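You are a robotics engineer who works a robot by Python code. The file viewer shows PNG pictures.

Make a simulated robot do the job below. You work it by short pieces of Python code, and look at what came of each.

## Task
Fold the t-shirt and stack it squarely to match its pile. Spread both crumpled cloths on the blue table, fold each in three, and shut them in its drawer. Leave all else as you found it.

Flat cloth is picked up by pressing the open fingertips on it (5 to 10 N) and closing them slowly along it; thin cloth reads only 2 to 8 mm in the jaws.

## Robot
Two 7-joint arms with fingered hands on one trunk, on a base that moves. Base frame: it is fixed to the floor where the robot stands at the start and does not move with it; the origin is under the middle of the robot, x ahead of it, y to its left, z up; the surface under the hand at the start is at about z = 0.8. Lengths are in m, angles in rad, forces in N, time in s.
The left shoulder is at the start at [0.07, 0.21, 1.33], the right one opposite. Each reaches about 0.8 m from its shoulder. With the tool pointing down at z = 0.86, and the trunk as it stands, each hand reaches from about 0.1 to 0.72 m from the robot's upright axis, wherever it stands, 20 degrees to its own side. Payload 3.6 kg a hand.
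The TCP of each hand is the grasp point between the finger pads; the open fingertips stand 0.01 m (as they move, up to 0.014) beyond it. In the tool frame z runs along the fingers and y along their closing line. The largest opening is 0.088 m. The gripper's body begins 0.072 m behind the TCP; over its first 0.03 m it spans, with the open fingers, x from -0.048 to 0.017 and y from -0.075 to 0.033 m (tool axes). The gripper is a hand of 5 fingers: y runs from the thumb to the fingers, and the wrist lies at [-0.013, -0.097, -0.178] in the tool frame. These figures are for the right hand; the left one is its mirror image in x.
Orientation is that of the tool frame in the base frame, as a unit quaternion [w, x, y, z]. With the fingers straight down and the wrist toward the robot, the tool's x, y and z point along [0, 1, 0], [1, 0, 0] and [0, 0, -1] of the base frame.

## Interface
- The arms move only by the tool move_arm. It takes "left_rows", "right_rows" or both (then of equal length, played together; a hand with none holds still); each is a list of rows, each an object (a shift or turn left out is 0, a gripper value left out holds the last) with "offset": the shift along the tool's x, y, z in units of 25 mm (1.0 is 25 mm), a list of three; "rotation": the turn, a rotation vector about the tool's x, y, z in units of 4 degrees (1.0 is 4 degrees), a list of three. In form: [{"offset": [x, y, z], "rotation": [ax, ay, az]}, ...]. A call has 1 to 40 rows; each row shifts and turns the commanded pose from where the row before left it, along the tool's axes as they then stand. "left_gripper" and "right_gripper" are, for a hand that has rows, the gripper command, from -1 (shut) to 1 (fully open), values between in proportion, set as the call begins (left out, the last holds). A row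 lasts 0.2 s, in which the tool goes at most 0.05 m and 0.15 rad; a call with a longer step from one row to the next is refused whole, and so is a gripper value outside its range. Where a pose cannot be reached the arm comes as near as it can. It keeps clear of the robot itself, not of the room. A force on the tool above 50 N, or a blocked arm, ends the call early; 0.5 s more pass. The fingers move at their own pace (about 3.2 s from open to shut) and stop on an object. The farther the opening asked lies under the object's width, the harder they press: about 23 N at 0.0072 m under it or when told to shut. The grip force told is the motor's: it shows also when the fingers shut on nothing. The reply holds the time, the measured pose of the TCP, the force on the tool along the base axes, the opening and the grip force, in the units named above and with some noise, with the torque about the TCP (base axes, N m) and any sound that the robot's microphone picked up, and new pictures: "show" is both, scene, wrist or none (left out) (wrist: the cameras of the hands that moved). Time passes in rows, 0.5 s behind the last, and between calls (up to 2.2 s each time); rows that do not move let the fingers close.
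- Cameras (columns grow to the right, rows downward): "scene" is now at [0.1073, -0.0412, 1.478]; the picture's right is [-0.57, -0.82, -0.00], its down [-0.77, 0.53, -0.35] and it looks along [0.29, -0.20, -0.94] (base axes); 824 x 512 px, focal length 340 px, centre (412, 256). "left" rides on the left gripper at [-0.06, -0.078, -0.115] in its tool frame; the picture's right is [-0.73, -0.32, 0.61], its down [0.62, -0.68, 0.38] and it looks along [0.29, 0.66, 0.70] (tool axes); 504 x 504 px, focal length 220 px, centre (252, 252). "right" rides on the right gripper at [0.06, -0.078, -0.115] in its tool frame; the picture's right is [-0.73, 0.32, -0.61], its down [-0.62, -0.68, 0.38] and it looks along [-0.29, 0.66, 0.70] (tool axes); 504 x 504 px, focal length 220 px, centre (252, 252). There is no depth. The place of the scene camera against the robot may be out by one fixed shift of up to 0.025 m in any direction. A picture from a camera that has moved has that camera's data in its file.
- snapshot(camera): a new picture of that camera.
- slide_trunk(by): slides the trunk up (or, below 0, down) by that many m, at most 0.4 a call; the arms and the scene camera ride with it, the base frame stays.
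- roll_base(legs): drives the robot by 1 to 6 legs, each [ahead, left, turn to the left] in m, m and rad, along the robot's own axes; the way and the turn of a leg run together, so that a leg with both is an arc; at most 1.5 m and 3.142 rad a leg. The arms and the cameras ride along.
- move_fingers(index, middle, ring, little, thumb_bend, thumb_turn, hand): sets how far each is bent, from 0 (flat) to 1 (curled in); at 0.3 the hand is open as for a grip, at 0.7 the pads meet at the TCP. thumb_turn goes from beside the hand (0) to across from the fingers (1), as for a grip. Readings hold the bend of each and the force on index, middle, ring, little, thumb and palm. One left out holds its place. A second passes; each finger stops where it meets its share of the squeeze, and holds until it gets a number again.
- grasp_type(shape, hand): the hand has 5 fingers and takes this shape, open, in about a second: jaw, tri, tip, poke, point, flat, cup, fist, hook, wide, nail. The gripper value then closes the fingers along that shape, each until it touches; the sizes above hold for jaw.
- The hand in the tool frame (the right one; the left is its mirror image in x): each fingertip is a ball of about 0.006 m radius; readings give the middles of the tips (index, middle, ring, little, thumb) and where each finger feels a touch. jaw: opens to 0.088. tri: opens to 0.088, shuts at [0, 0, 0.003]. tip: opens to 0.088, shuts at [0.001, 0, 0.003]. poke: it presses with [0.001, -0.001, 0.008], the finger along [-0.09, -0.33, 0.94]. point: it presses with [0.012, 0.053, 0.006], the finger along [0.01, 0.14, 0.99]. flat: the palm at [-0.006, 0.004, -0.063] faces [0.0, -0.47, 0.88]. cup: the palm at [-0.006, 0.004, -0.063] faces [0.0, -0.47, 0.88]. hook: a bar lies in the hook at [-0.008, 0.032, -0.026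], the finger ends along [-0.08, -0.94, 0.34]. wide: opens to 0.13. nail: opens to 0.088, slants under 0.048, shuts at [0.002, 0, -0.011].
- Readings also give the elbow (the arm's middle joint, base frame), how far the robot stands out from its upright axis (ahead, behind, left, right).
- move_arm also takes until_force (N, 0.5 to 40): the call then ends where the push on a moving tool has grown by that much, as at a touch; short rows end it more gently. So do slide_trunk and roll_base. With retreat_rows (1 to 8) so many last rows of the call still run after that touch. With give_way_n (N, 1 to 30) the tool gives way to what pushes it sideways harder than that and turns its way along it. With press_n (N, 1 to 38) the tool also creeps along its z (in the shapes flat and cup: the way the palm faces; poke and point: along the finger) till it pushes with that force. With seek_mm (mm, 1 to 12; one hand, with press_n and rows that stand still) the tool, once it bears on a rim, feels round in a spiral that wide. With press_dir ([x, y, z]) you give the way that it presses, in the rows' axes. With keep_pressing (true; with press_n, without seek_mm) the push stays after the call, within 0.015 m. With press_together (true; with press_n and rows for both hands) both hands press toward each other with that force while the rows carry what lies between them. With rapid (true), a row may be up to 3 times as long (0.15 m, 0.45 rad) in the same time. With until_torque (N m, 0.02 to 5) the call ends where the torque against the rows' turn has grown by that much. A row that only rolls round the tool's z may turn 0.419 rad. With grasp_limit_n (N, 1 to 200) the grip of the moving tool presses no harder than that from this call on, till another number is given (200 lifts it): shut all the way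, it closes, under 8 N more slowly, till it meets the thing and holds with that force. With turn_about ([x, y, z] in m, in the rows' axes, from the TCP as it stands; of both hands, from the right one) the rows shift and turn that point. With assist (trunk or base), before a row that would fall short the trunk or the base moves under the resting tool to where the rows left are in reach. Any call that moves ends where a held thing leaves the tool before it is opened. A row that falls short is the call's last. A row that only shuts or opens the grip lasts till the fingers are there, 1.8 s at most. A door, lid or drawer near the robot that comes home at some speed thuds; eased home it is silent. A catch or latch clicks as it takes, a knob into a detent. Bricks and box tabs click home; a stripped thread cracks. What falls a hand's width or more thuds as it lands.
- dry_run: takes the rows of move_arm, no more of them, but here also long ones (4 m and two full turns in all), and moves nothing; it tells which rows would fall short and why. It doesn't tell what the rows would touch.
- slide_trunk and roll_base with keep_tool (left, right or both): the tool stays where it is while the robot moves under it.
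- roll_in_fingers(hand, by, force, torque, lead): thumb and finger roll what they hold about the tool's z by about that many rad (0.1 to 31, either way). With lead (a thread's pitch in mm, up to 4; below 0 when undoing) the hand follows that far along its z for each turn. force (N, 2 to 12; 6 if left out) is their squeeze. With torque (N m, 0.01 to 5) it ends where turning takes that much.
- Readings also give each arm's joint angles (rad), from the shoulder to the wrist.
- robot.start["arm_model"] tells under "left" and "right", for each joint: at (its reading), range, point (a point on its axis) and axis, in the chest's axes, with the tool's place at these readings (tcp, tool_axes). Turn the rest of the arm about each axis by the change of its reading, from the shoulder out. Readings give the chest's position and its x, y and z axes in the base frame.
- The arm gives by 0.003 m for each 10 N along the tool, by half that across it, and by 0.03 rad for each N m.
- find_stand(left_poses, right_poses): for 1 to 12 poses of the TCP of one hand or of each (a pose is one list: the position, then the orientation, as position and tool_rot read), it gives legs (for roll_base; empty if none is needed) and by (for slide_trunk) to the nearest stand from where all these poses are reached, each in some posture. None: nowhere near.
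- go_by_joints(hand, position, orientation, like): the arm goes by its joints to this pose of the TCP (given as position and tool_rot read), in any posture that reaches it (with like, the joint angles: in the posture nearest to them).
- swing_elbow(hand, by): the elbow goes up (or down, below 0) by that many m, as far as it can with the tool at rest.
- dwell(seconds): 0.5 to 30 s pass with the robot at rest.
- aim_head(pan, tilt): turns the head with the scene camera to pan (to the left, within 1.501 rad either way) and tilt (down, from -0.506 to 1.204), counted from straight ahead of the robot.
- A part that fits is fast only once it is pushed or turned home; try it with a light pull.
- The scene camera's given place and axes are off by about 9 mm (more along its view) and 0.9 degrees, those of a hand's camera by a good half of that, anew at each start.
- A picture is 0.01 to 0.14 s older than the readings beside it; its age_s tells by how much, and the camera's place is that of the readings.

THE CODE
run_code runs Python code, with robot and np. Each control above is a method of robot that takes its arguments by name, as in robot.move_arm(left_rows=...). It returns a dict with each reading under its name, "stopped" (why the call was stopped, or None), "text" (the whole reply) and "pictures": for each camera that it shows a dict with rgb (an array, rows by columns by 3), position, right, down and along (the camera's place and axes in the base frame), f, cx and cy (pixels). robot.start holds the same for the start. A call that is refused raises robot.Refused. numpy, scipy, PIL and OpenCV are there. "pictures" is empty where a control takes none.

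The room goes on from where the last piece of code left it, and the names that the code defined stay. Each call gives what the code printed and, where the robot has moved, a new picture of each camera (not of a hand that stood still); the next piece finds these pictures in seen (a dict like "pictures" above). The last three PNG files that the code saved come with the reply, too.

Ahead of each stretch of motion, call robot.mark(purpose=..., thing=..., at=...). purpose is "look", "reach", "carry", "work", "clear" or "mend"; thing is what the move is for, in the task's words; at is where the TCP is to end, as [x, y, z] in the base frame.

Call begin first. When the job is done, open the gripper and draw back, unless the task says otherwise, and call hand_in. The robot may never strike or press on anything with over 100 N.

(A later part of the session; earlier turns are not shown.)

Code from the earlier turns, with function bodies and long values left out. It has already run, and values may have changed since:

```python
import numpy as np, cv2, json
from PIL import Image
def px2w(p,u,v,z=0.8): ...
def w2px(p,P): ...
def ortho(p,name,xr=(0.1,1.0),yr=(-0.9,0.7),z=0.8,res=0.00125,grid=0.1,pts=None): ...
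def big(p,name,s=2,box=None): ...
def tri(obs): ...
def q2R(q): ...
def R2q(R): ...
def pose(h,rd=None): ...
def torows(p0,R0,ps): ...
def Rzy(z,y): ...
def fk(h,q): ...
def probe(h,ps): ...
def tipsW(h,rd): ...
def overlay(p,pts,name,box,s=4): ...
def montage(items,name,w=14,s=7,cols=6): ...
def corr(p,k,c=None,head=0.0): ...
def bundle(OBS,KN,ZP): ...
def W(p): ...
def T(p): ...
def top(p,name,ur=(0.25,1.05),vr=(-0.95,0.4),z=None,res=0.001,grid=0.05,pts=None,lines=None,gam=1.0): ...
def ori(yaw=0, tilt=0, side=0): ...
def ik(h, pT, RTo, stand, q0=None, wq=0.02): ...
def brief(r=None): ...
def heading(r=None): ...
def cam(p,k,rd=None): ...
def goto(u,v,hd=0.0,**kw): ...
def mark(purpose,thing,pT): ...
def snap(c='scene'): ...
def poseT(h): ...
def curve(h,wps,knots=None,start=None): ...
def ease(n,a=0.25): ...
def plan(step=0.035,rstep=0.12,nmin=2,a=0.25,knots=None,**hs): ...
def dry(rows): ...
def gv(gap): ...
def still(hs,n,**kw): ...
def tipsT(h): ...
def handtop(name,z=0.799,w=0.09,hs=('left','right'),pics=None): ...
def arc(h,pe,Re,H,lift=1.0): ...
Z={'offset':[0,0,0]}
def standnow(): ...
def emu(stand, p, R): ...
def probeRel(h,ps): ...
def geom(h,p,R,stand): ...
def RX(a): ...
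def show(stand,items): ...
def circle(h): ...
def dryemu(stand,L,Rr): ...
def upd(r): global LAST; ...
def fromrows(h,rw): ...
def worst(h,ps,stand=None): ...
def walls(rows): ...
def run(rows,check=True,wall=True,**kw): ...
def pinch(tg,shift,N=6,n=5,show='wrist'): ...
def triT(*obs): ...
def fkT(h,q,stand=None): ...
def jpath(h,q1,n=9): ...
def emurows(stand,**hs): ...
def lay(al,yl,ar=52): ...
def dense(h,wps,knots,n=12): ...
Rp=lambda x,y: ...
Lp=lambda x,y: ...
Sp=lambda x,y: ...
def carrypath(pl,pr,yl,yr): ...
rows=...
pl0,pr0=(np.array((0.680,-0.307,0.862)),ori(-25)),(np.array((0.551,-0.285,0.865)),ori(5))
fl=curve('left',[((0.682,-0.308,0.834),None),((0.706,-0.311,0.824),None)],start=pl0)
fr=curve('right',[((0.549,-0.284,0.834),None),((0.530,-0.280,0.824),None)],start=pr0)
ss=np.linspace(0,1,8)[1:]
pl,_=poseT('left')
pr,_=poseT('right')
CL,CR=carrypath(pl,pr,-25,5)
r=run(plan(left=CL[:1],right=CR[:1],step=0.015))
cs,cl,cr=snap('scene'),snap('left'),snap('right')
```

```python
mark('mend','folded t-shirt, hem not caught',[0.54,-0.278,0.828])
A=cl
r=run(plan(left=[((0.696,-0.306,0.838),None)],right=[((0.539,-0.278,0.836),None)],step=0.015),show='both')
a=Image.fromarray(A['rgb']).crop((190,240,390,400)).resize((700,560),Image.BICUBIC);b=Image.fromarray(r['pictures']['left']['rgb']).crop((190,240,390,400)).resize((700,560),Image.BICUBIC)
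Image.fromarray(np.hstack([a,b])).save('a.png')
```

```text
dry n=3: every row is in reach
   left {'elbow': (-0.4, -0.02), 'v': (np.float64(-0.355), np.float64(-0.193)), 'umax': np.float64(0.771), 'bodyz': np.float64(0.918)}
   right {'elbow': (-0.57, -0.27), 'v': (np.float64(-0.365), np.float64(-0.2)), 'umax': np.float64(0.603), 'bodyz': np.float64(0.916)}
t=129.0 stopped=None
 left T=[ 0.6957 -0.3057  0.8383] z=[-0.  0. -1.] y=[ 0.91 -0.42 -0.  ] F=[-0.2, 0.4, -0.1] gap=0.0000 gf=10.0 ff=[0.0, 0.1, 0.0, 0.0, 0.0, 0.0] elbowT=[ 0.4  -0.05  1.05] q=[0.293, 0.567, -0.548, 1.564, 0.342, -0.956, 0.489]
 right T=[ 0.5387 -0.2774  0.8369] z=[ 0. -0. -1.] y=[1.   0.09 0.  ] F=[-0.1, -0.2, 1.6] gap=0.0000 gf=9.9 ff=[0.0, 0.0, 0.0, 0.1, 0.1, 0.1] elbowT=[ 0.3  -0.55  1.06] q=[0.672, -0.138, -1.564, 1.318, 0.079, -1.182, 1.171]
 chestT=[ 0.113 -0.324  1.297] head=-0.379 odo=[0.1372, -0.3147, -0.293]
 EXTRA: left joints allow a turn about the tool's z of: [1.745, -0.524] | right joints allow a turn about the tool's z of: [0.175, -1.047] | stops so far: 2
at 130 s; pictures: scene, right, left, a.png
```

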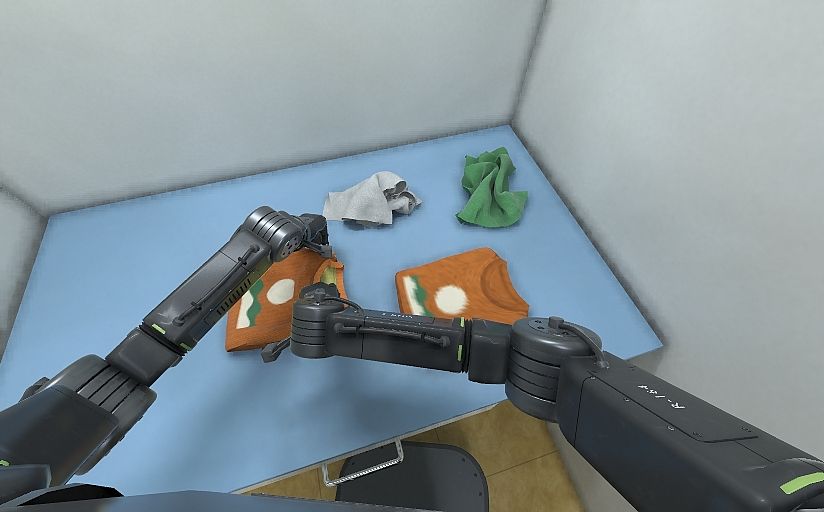

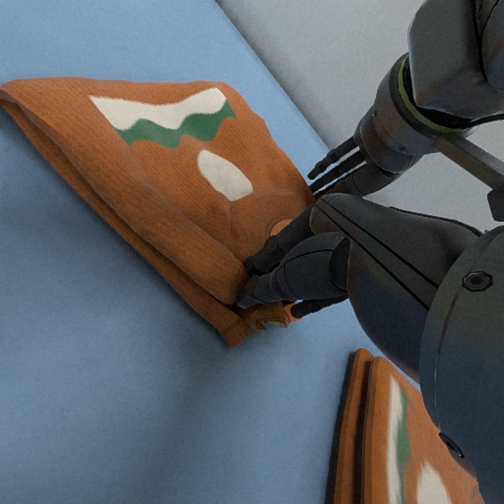

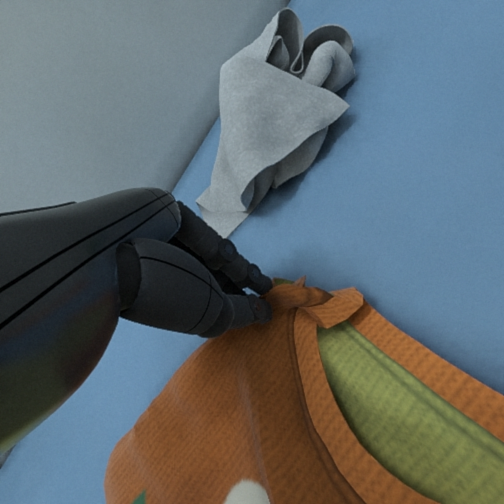

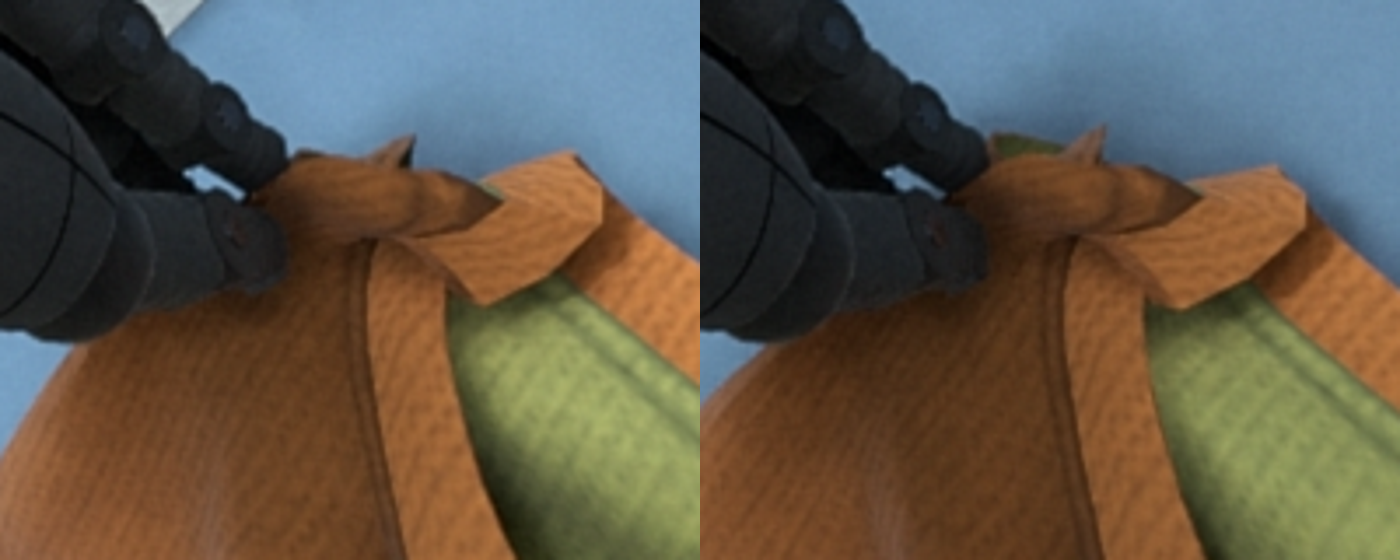

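```python
Bc=cam(r['pictures']['left'],'L')
pts=W([[0.715,-0.328,0.808],[0.705,-0.326,0.808],[0.72,-0.28,0.808],[0.728,-0.22,0.808],[0.66,-0.32,0.803],[0.6,-0.312,0.803]])
a=overlay(A,pts,None,(130,230,430,430),2);b=overlay(Bc,pts,None,(130,230,430,430),2)
Image.fromarray(np.hstack([a,b])).save('a.png')
print(triT((A,190+415/3.5,240+135/3.5),(Bc,190+405/3.5,240+126/3.5)),triT((A,190+297/3.5,240+152/3.5),(Bc,190+293/3.5,240+133/3.5)))
big(snap(),'b.png',7,(215,200,365,360))
```

```text
(array([ 0.928, -0.356,  0.411]), [[-0.4, 0.4], [0.4, -0.4]]) (array([ 0.863, -0.309,  0.616]), [[1.8, -0.4], [-1.9, 0.4]])
at 132 s; pictures: a.png, b.png
```

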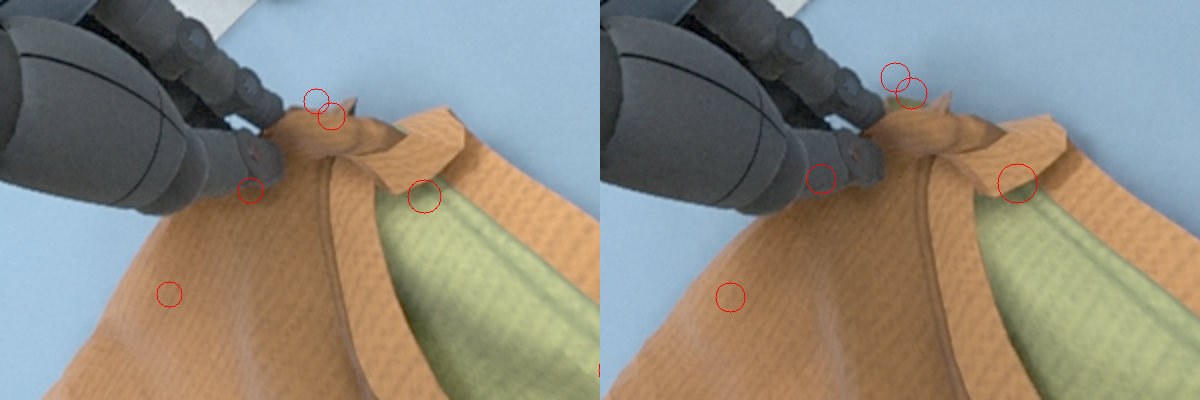

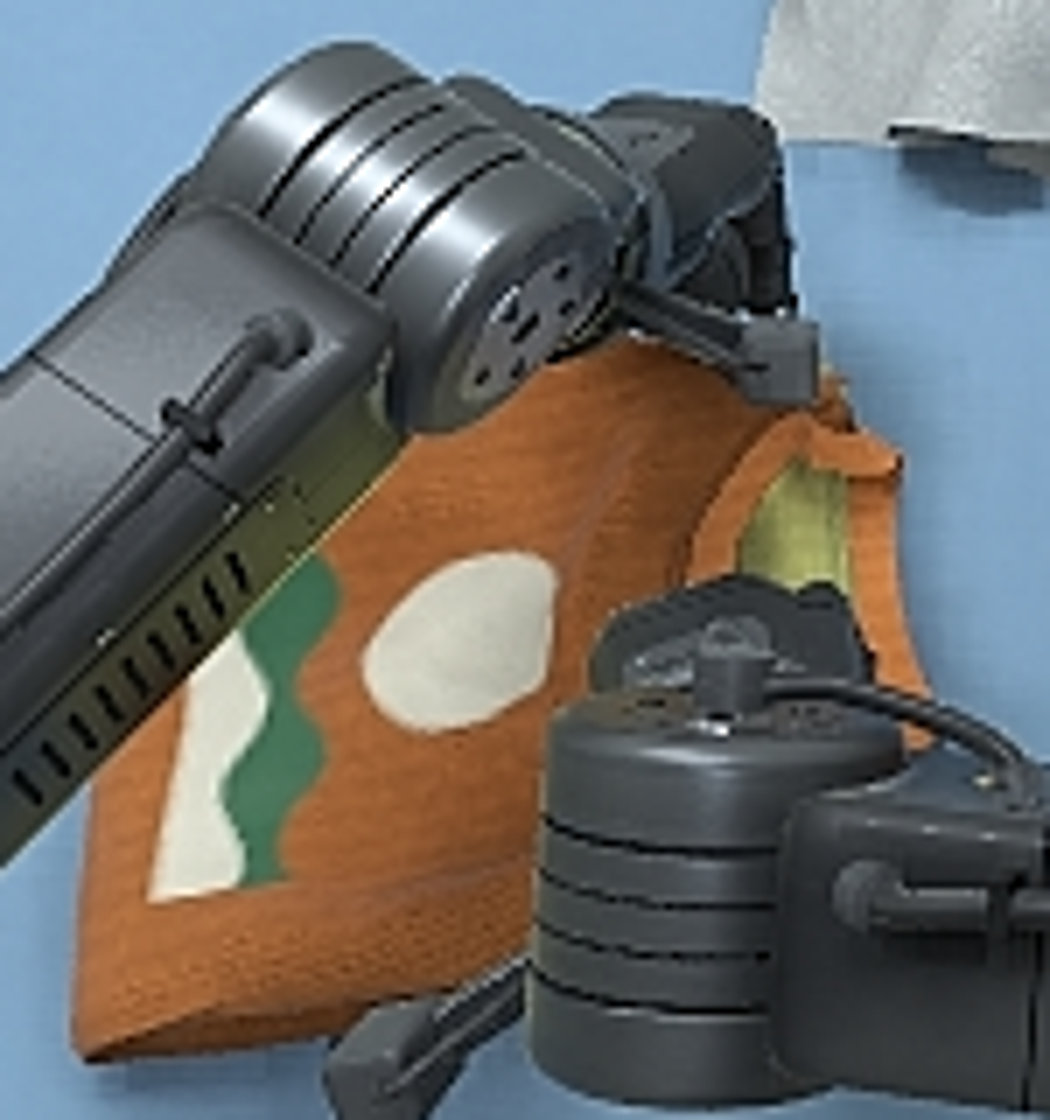

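```python
rows=plan(left=[((0.697,-0.306,0.83),None),((0.697,-0.306,0.828),None),((0.697,-0.306,0.828),None)],right=[((0.533,-0.278,0.83),ori(5)),((0.526,-0.278,0.845),ori(3,3)),((0.543,-0.277,0.856),ori(0,7))],step=0.006,rstep=0.1,a=0,knots=[0.3,0.6,1])
r=run(rows,right_gripper=gv(0.05),show='both')
handtop('a.png',z=0.806,pics=r['pictures'],hs=('right',))
print(tipsT('right').round(3))
```

```text
dry n=13: every row is in reach
   left {'elbow': (-0.39, -0.02), 'v': (np.float64(-0.352), np.float64(-0.193)), 'umax': np.float64(0.772), 'bodyz': np.float64(0.908)}
   right {'elbow': (-0.56, -0.27), 'v': (np.float64(-0.359), np.float64(-0.192)), 'umax': np.float64(0.603), 'bodyz': np.float64(0.91)}
t=135.2 stopped=None
 left T=[ 0.6973 -0.3065  0.8282] z=[-0.  0. -1.] y=[ 0.91 -0.42 -0.  ] F=[0.1, 1.1, 0.0] gap=0.0000 gf=10.4 ff=[0.0, 0.0, 0.1, 0.0, 0.0, 0.0] elbowT=[ 0.4  -0.06  1.05] q=[0.297, 0.552, -0.553, 1.524, 0.335, -0.927, 0.482]
 right T=[ 0.5431 -0.2778  0.8554] z=[ 0.12 -0.   -0.99] y=[0.99 0.01 0.12] F=[0.0, 0.1, 0.5] gap=0.0508 gf=0.1 ff=[0.1, 0.1, 0.0, 0.0, 0.1, 0.1] elbowT=[ 0.29 -0.55  1.06] q=[0.642, -0.127, -1.564, 1.386, -0.091, -1.25, 1.286]
 chestT=[ 0.113 -0.324  1.297] head=-0.379 odo=[0.1372, -0.3147, -0.293]
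 EXTRA: left joints allow a turn about the tool's z of: [1.745, -0.524] | right joints allow a turn about the tool's z of: [0.175, -1.222] | stops so far: 2
[[ 0.574 -0.273  0.855]
 [ 0.574 -0.287  0.856]
 [ 0.575 -0.301  0.859]
 [ 0.574 -0.313  0.869]
 [ 0.511 -0.278  0.849]]
at 135 s; pictures: scene, right, left, a.png
```

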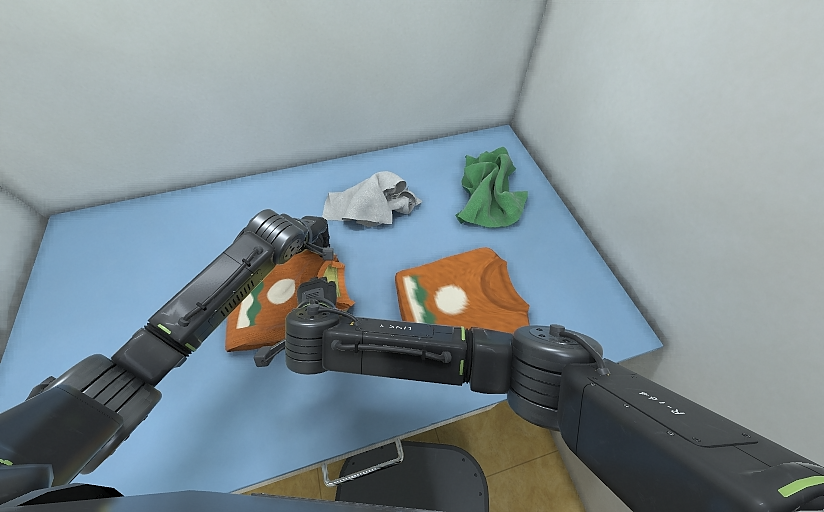

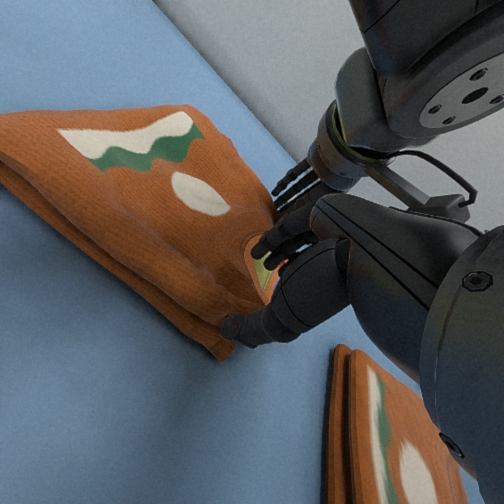

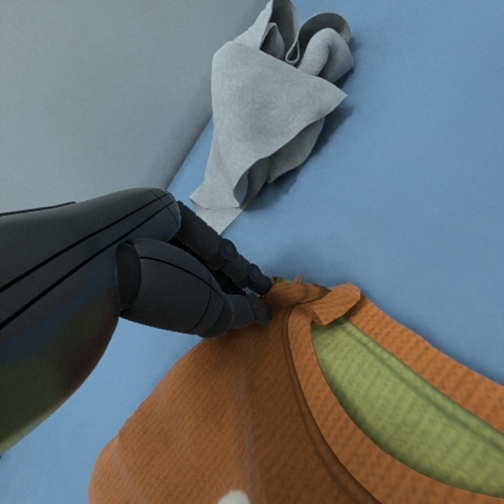

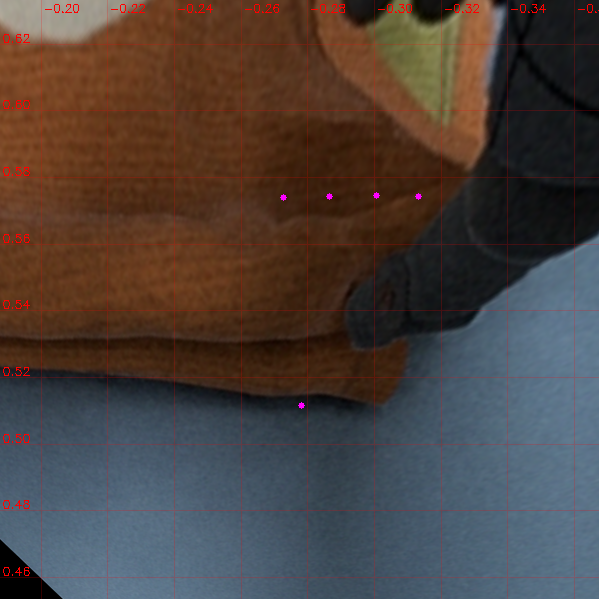

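```python
rows=plan(right=[((0.539,-0.277,0.818),None)],step=0.012)
rows['right_rows']+=[Z]*3
r=run(rows,right_gripper=gv(0.056),press_n=7,show='wrist');A1=r['pictures']['right']
print(tipsT('right').round(3))
d=poseT('right')[1].inv().apply([0.02,0,0])/10/0.025
r=run({'right_rows':[{'offset':list(map(float,d))}]*10+[Z]*2},check=False,right_gripper=-1,press_n=7,show='wrist');A2=r['pictures']['right']
print(r['right_fingertips'])
pl,_=poseT('left');pr,_=poseT('right')
r=run(plan(left=[((pl[0],pl[1]-0.004,0.88),None)],right=[((pr[0]-0.002,pr[1]-0.004,0.88),ori(2,5))],step=0.015),show='both')
Image.fromarray(np.hstack([A1['rgb'],A2['rgb']])).save('a.png')
```

```text
dry n=7: every row is in reach
   right {'elbow': (-0.56, -0.27), 'v': (np.float64(-0.351), np.float64(-0.192)), 'umax': np.float64(0.602), 'bodyz': np.float64(0.888)}
t=137.0 stopped=None
 left T=[ 0.6972 -0.3066  0.8282] z=[-0.  0. -1.] y=[ 0.91 -0.42 -0.  ] F=[0.0, 1.1, 0.0] gap=0.0000 gf=10.5 ff=[0.0, 0.1, 0.1, 0.1, 0.1, 0.0] elbowT=[ 0.4  -0.06  1.05] q=[0.297, 0.552, -0.553, 1.524, 0.335, -0.927, 0.482]
 right T=[ 0.5382 -0.2761  0.8257] z=[ 0.12 -0.   -0.99] y=[0.99 0.01 0.12] F=[0.3, 0.4, 1.4] gap=0.0571 gf=0.1 ff=[0.0, 0.0, 0.0, 0.0, 0.1, 0.0] elbowT=[ 0.28 -0.54  1.05] q=[0.6, -0.143, -1.587, 1.293, -0.14, -1.176, 1.321]
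 chestT=[ 0.113 -0.324  1.297] head=-0.379 odo=[0.1372, -0.3147, -0.293]
 EXTRA: right joints allow a turn about the tool's z of: [0.0, -1.047] | stops so far: 2
[[ 0.572 -0.271  0.827]
 [ 0.572 -0.285  0.828]
 [ 0.573 -0.299  0.83 ]
 [ 0.571 -0.311  0.84 ]
 [ 0.503 -0.276  0.818]]
   right {'elbow': (-0.55, -0.28), 'v': (np.float64(-0.35), np.float64(-0.192)), 'umax': np.float64(0.618), 'bodyz': np.float64(0.896)}
t=140.2 stopped=None
 left T=[ 0.6971 -0.3066  0.8283] z=[-0.  0. -1.] y=[ 0.91 -0.42 -0.  ] F=[0.0, 0.9, 0.0] gap=0.0000 gf=10.5 ff=[0.0, 0.0, 0.0, 0.0, 0.0, 0.0] elbowT=[ 0.4  -0.06  1.05] q=[0.297, 0.552, -0.555, 1.522, 0.335, -0.927, 0.482]
 right T=[ 0.5588 -0.2761  0.819 ] z=[ 0.12 -0.   -0.99] y=[0.99 0.01 0.12] F=[-0.8, -0.2, 3.8] gap=0.0000 gf=9.8 ff=[0.0, 0.0, 0.1, 0.0, 0.0, 0.0] elbowT=[ 0.29 -0.53  1.06] q=[0.616, -0.188, -1.566, 1.176, -0.124, -1.103, 1.307]
 chestT=[ 0.112 -0.324  1.297] head=-0.379 odo=[0.1372, -0.3147, -0.293]
 EXTRA: right joints allow a turn about the tool's z of: [0.0, -1.047] | stops so far: 2
[[0.0037, 0.0018, 0.0036], [-0.0087, 0.0019, 0.0039], [-0.0236, -0.0008, 0.0], [-0.0366, 0.0355, -0.0101], [-0.0005, -0.0121, 0.0032]]
dry n=6: every row is in reach
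   left {'elbow': (-0.4, -0.01), 'v': (np.float64(-0.357), np.float64(-0.194)), 'umax': np.float64(0.772), 'bodyz': np.float64(0.913)}
   right {'elbow': (-0.56, -0.27), 'v': (np.float64(-0.357), np.float64(-0.192)), 'umax': np.float64(0.619), 'bodyz': np.float64(0.895)}
t=142.0 stopped=None
 left T=[ 0.6975 -0.3098  0.8794] z=[-0.  0. -1.] y=[ 0.91 -0.42 -0.  ] F=[-0.6, 0.6, -1.0] gap=0.0000 gf=10.4 ff=[0.1, 0.1, 0.0, 0.0, 0.0, 0.0] elbowT=[ 0.41 -0.05  1.06] q=[0.321, 0.593, -0.525, 1.672, 0.374, -1.079, 0.497]
 right T=[ 0.5576 -0.2807  0.8786] z=[ 0.09  0.01 -1.  ] y=[1.   0.03 0.09] F=[0.1, 0.5, 0.1] gap=0.0000 gf=9.9 ff=[0.0, 0.0, 0.0, 0.1, 0.0, 0.1] elbowT=[ 0.3  -0.55  1.06] q=[0.672, -0.131, -1.491, 1.41, -0.007, -1.264, 1.178]
 chestT=[ 0.113 -0.324  1.297] head=-0.379 odo=[0.1372, -0.3147, -0.293]
 EXTRA: left joints allow a turn about the tool's z of: [1.92, -0.524] | right joints allow a turn about the tool's z of: [0.175, -1.396] | stops so far: 2
at 142 s; pictures: scene, right, left, a.png
```

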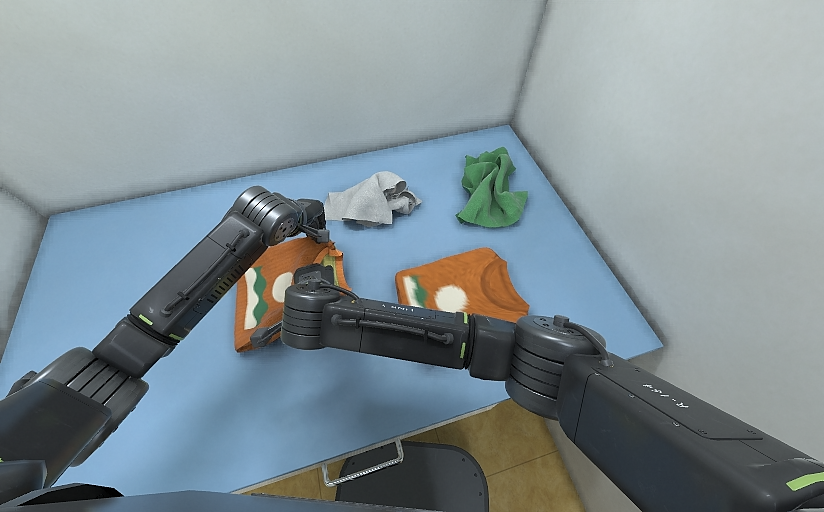

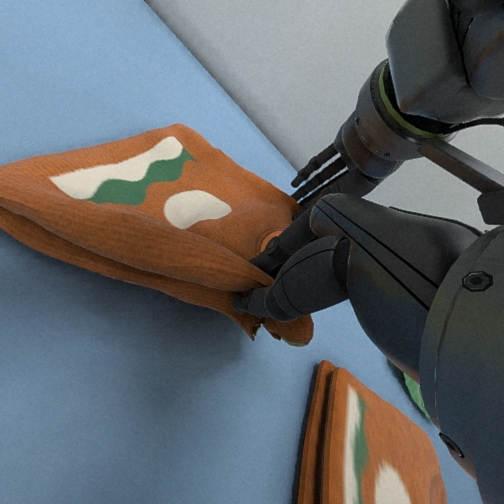

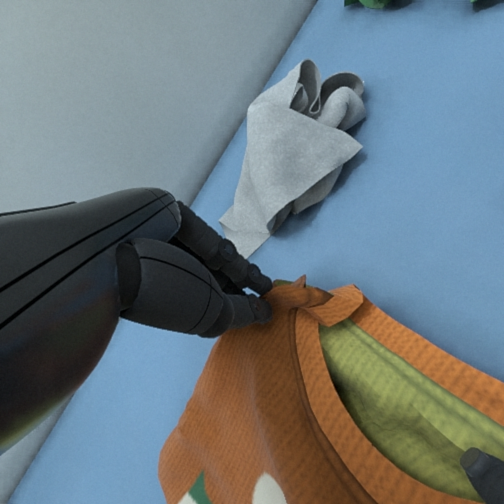

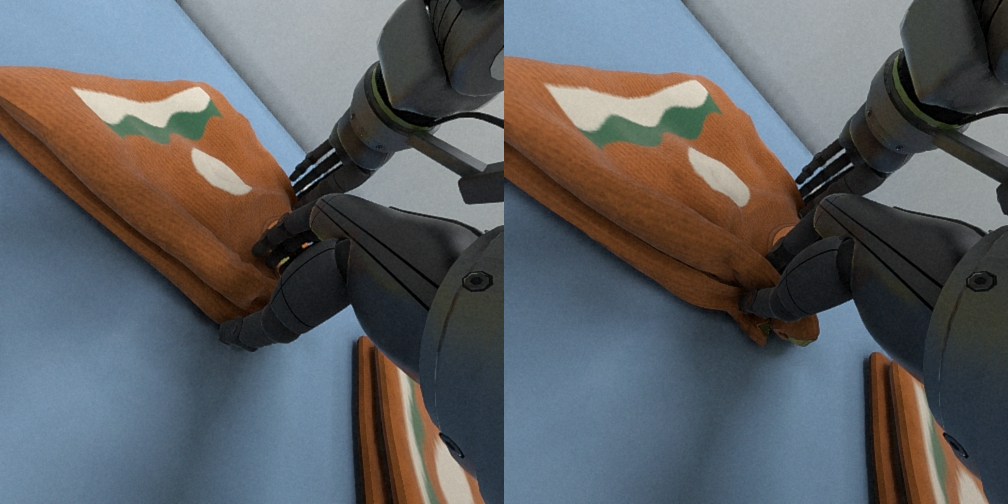

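```python
mark('carry','folded t-shirt',[0.512,-0.62,0.86])
def both(c,ang,Ld,yl,yr,tr=0):
    a=np.radians(ang);dv=0.5*Ld*np.array([np.cos(a),np.sin(a),0]);return (np.array(c)+dv,ori(yl)),(np.array(c)-dv,ori(yr,tr))
LD=0.145
wp=[both((0.60,-0.31,0.96),-9,LD,-23,5,4),both((0.53,-0.365,1.03),-4,LD,-20,10,3)]
r=run(plan(left=[w[0] for w in wp],right=[w[1] for w in wp],step=0.022,knots=[0.42,1]))
```

```text
dry n=13: every row is in reach
   left {'elbow': (-0.46, -0.0), 'v': (np.float64(-0.425), np.float64(-0.198)), 'umax': np.float64(0.771), 'bodyz': np.float64(0.966)}
   right {'elbow': (-0.68, -0.24), 'v': (np.float64(-0.451), np.float64(-0.2)), 'umax': np.float64(0.618), 'bodyz': np.float64(0.958)}
t=145.2 stopped=None
 left T=[ 0.6018 -0.3712  1.0293] z=[ 0.01  0.   -1.  ] y=[ 0.94 -0.34  0.01] F=[-0.1, 0.6, -0.9] gap=0.0000 gf=10.1 ff=[0.0, 0.0, 0.0, 0.0, 0.0, 0.1] elbowT=[ 0.53 -0.04  1.23] q=[1.276, 0.859, -1.56, 2.204, 0.639, -1.417, 1.457]
 right T=[ 0.457  -0.36    1.0298] z=[ 0.05  0.01 -1.  ] y=[0.98 0.17 0.05] F=[0.5, 0.5, 0.4] gap=0.0000 gf=9.7 ff=[0.1, 0.0, 0.0, 0.0, 0.0, 0.0] elbowT=[ 0.38 -0.67  1.29] q=[1.595, 0.115, -1.936, 2.243, 0.642, -1.365, 1.787]
 chestT=[ 0.113 -0.325  1.297] head=-0.379 odo=[0.1372, -0.3147, -0.293]
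 EXTRA: left joints allow a turn about the tool's z of: [2.967, -1.92] | right joints allow a turn about the tool's z of: [0.873, -1.396] | stops so far: 2
at 145 s; pictures: scene, right, left
```

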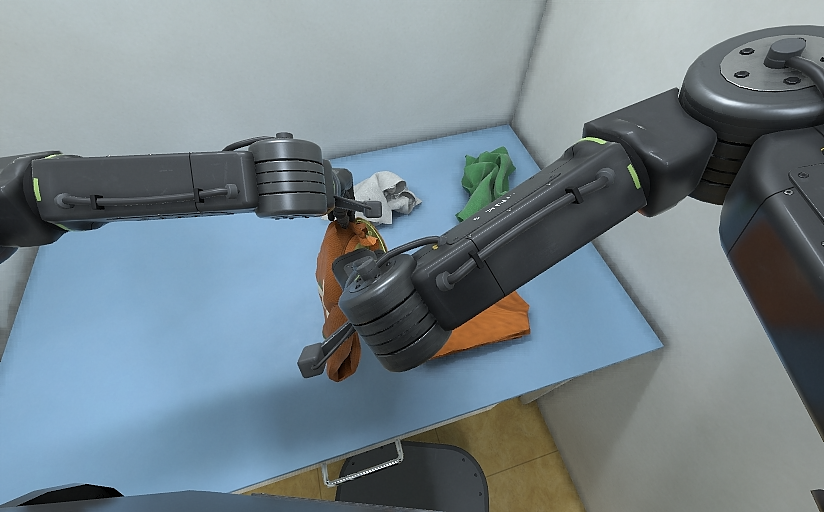

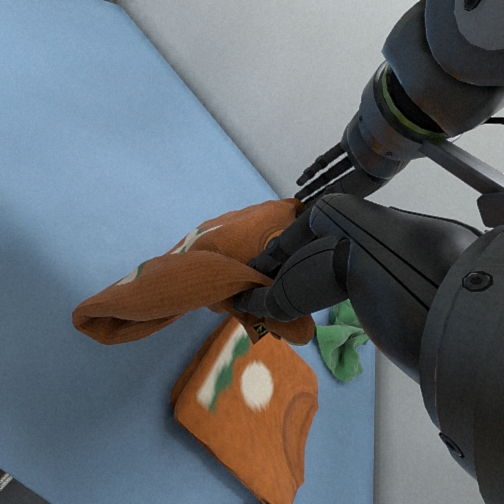

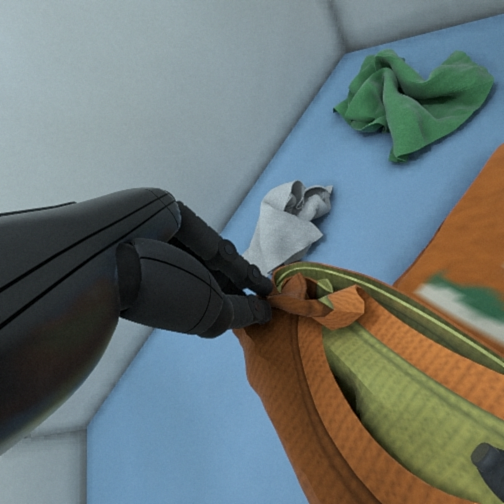

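```python
cs,cl,cr=cam(seen['scene'],'S'),cam(seen['left'],'L'),cam(seen['right'],'R')
print('fold near corner',triT((cr,77,324),(cs,333,381)))
wp=[both((0.518,-0.44,1.035),-4,LD,-20,10,3),both((0.514,-0.53,1.0),-4,LD,-20,10,3),both((0.514,-0.585,0.935),-4,LD,-20,10,3),both((0.514,-0.608,0.875),-4,LD,-20,10,3)]
rows=plan(left=[w[0] for w in wp],right=[w[1] for w in wp],step=0.018,knots=[0.25,0.55,0.8,1])
dry(rows);walls(rows)
```

```text
fold near corner (array([ 0.404, -0.292,  0.885]), [[-3.0, -0.6], [1.2, -1.0]])
dry n=26: every row is in reach
   left {'elbow': (-0.46, -0.04), 'v': (np.float64(-0.668), np.float64(-0.27)), 'umax': np.float64(0.674), 'bodyz': np.float64(0.955)}
   right {'elbow': (-0.83, -0.24), 'v': (np.float64(-0.694), np.float64(-0.294)), 'umax': np.float64(0.524), 'bodyz': np.float64(0.951)}
at 146 s; pictures: scene
```

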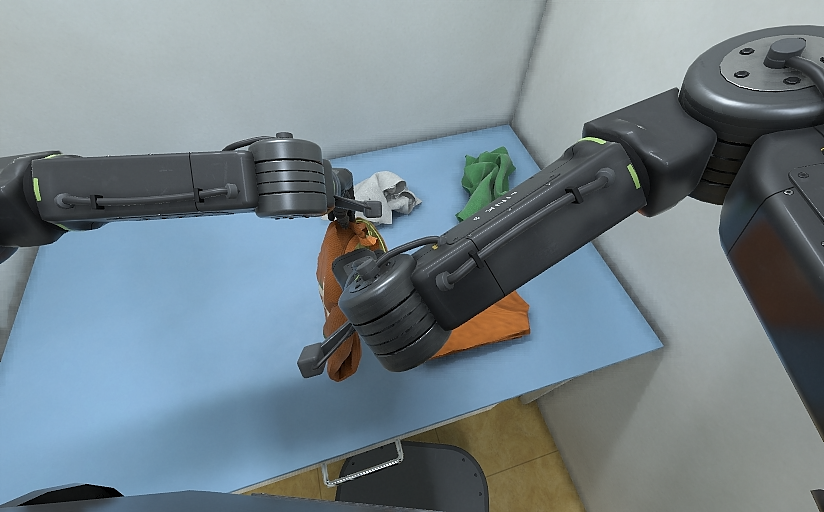

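```python
wp=[both((0.522,-0.46,1.025),-4,LD,-20,10,3),both((0.52,-0.54,0.98),-4,LD,-20,10,3),both((0.52,-0.578,0.93),-4,LD,-20,10,3)]
rows=plan(left=[w[0] for w in wp],right=[w[1] for w in wp],step=0.018,knots=[0.37,0.73,1])
r=run(rows,show='both')
cs,cl,cr=snap(),cam(r['pictures']['left'],'L'),cam(r['pictures']['right'],'R')
PILE=[(0.402,-0.43),(0.40,-0.648),(0.447,-0.673),(0.552,-0.673),(0.603,-0.65),(0.597,-0.435),(0.402,-0.43)]
a=top(cs,None,ur=(0.33,0.68),vr=(-0.72,-0.35),z=0.84,res=0.0006,grid=0.05,lines=[PILE]);b=top(cr,None,ur=(0.33,0.68),vr=(-0.72,-0.35),z=0.84,res=0.0006,grid=0.05,lines=[PILE])
Image.fromarray(np.hstack([a,b])).save('a.png')
```

```text
dry n=20: every row is in reach
   left {'elbow': (-0.46, -0.04), 'v': (np.float64(-0.638), np.float64(-0.271)), 'umax': np.float64(0.674), 'bodyz': np.float64(1.01)}
   right {'elbow': (-0.83, -0.24), 'v': (np.float64(-0.664), np.float64(-0.295)), 'umax': np.float64(0.524), 'bodyz': np.float64(1.006)}
t=151.0 stopped=None
 left T=[ 0.5919 -0.5828  0.9298] z=[-0.  0. -1.] y=[ 0.94 -0.35 -0.  ] F=[-0.7, 0.4, -0.1] gap=0.0000 gf=10.3 ff=[0.0, 0.0, 0.1, 0.0, 0.1, 0.0] elbowT=[ 0.53 -0.27  1.24] q=[1.41, 0.063, -1.984, 1.412, 0.752, -1.141, 1.744]
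 right T=[ 0.4477 -0.5736  0.9311] z=[ 0.06  0.01 -1.  ] y=[0.98 0.17 0.06] F=[0.3, 0.3, 1.0] gap=0.0000 gf=9.7 ff=[0.0, 0.0, 0.1, 0.1, 0.0, 0.0] elbowT=[ 0.22 -0.82  1.25] q=[1.426, 0.848, -2.162, 2.225, 0.215, -0.85, 1.461]
 chestT=[ 0.113 -0.327  1.297] head=-0.379 odo=[0.1372, -0.3147, -0.293]
 EXTRA: left joints allow a turn about the tool's z of: [0.873, -1.047] | right joints allow a turn about the tool's z of: [0.524, -0.698] | stops so far: 2
at 152 s; pictures: scene, right, left, a.png
```

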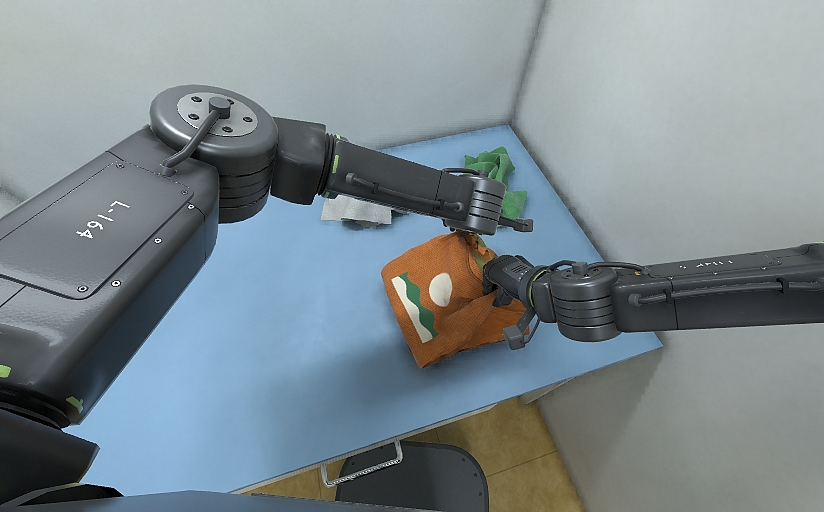

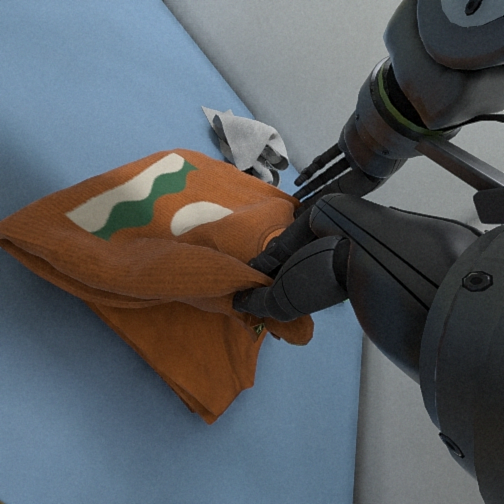

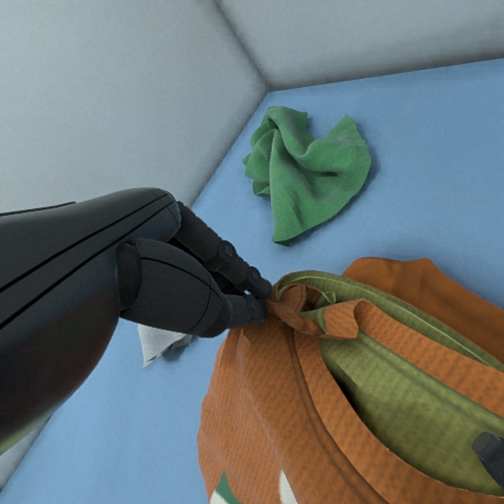

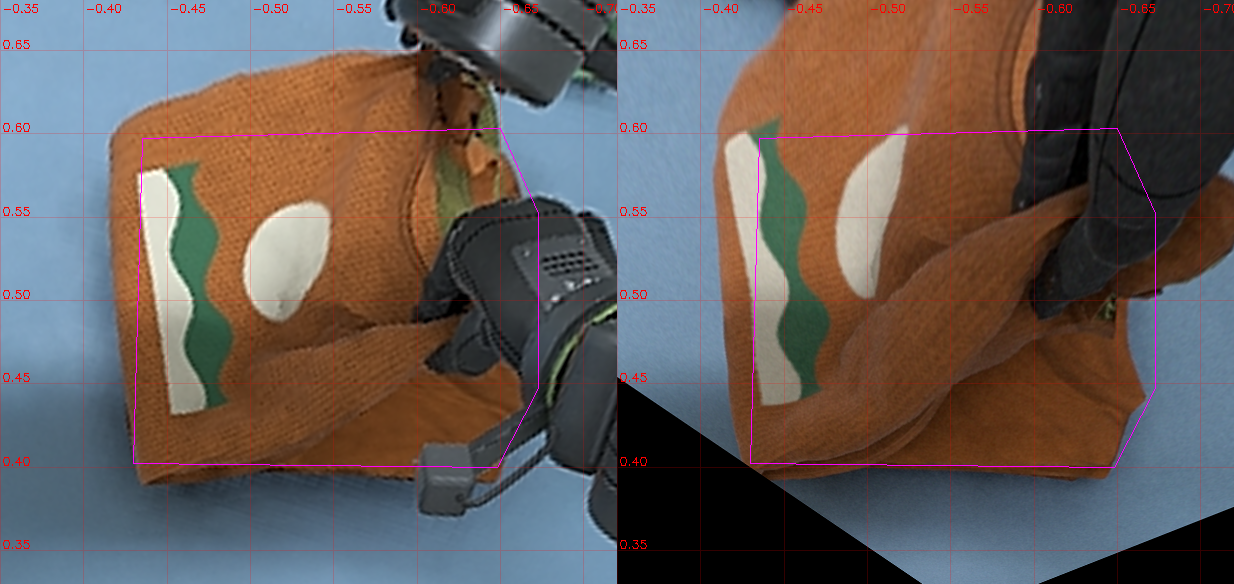

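```python
rows=plan(left=[((0.591,-0.612,0.895),ori(-23)),((0.590,-0.626,0.862),ori(-25))],right=[((0.447,-0.594,0.895),ori(7,3)),((0.446,-0.604,0.862),ori(5,3))],step=0.012,knots=[0.55,1])
r=run(rows,show='both')
def pileview(name,z=0.845,cams=('scene','right')):
    ims=[top(snap(c),None,ur=(0.33,0.68),vr=(-0.72,-0.35),z=z,res=0.0006,grid=0.05,lines=[PILE]) for c in cams]
    Image.fromarray(np.hstack(ims)).save(name)
pileview('a.png')
```

```text
dry n=9: every row is in reach
   left {'elbow': (-0.46, -0.25), 'v': (np.float64(-0.672), np.float64(-0.48)), 'umax': np.float64(0.665), 'bodyz': np.float64(0.942)}
   right {'elbow': (-0.83, -0.33), 'v': (np.float64(-0.686), np.float64(-0.506)), 'umax': np.float64(0.515), 'bodyz': np.float64(0.938)}
t=154.0 stopped=None
 left T=[ 0.5896 -0.6259  0.8625] z=[ 0. -0. -1.] y=[ 0.91 -0.42  0.  ] F=[-0.7, 0.8, 0.2] gap=0.0000 gf=10.1 ff=[0.1, 0.1, 0.0, 0.0, 0.0, 0.1] elbowT=[ 0.49 -0.31  1.16] q=[1.147, -0.086, -1.854, 1.026, 0.588, -1.004, 1.525]
 right T=[ 0.446  -0.6038  0.8627] z=[ 0.05  0.   -1.  ] y=[0.99 0.09 0.05] F=[0.1, 0.5, 2.0] gap=0.0000 gf=10.0 ff=[0.1, 0.0, 0.0, 0.1, 0.1, 0.1] elbowT=[ 0.21 -0.82  1.21] q=[1.236, 0.845, -2.136, 2.033, 0.044, -0.78, 1.559]
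 chestT=[ 0.112 -0.327  1.297] head=-0.379 odo=[0.1372, -0.3147, -0.293]
 EXTRA: left joints allow a turn about the tool's z of: [0.698, -0.524] | right joints allow a turn about the tool's z of: [0.698, -1.396] | stops so far: 2
at 155 s; pictures: scene, right, left, a.png
```

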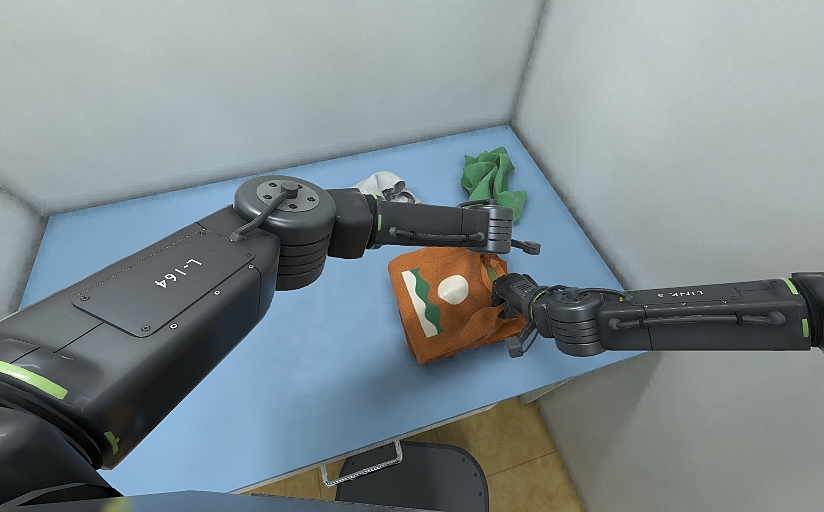

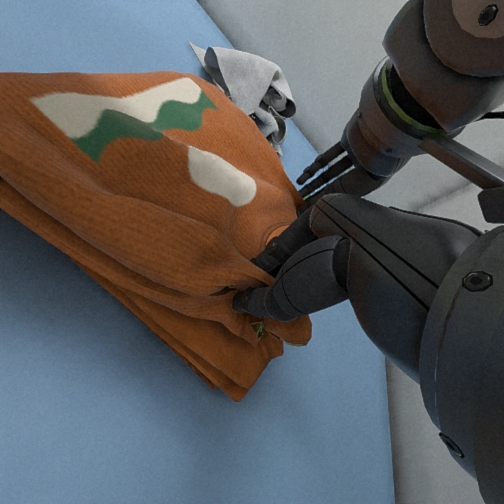

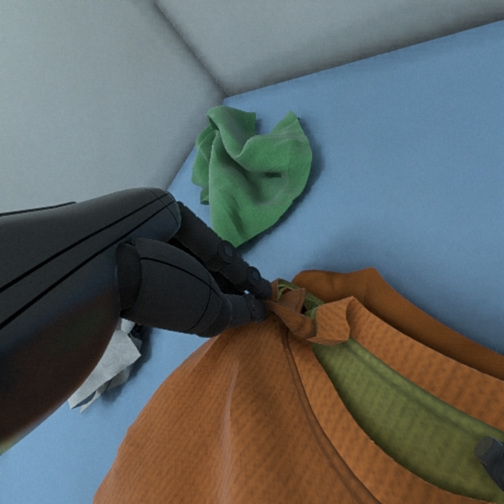

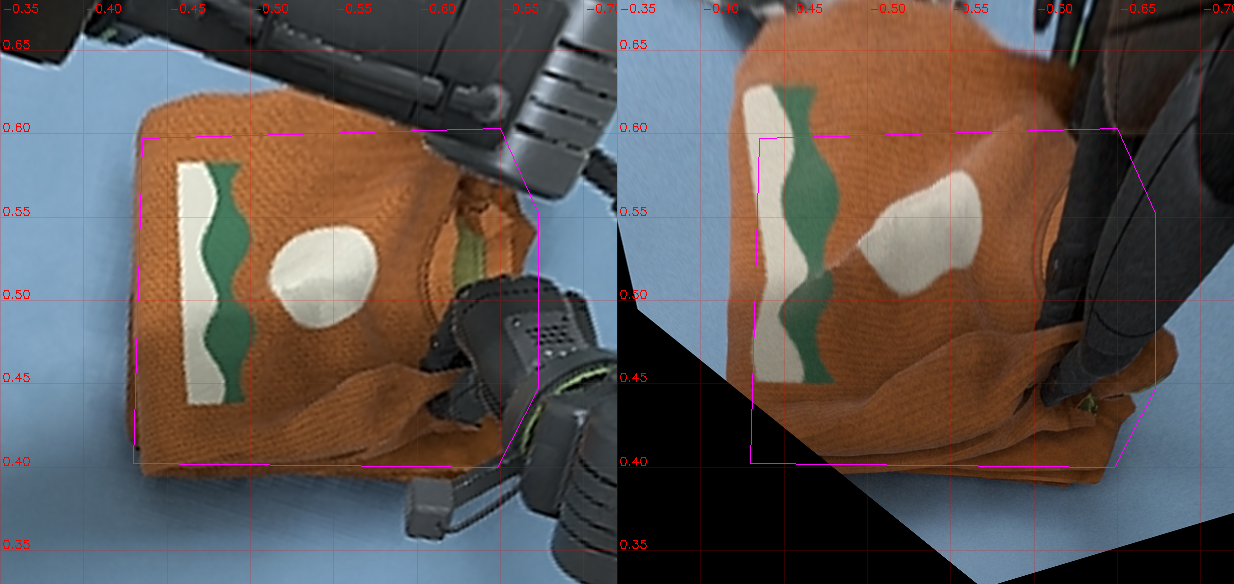

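```python
mark('clear','folded t-shirt on its pile',[0.39,-0.605,0.92])
pr,Rr=poseT('right')
rows=plan(right=[(pr+[-0.014,0,0],None),(pr+[-0.043,0,0.0],ori(5,0)),(pr+[-0.058,0,0.012],ori(5,0))],step=0.004,a=0,knots=[0.3,0.8,1])
r=run(rows,right_gripper=gv(0.028),show='wrist')
pileview('a.png',z=0.85)
```

```text
dry n=29: every row is in reach
   right {'elbow': (-0.84, -0.34), 'v': (np.float64(-0.686), np.float64(-0.526)), 'umax': np.float64(0.509), 'bodyz': np.float64(0.939)}
t=162.4 stopped=None
 left T=[ 0.5898 -0.6259  0.8624] z=[ 0. -0. -1.] y=[ 0.91 -0.42  0.  ] F=[-0.7, 0.9, 0.3] gap=0.0000 gf=10.2 ff=[0.0, 0.0, 0.0, 0.0, 0.1, 0.0] elbowT=[ 0.49 -0.31  1.16] q=[1.148, -0.086, -1.854, 1.028, 0.588, -1.004, 1.527]
 right T=[ 0.3882 -0.6037  0.8746] z=[ 0.  0. -1.] y=[1.   0.09 0.  ] F=[0.7, 0.8, 0.4] gap=0.0283 gf=0.1 ff=[0.0, 0.0, 0.0, 0.0, 0.0, 0.0] elbowT=[ 0.17 -0.83  1.21] q=[1.203, 0.986, -2.147, 2.211, 0.024, -0.852, 1.496]
 chestT=[ 0.112 -0.327  1.297] head=-0.379 odo=[0.1372, -0.3147, -0.293]
 EXTRA: right joints allow a turn about the tool's z of: [0.524, -0.698] | stops so far: 2
at 163 s; pictures: scene, right, a.png
```

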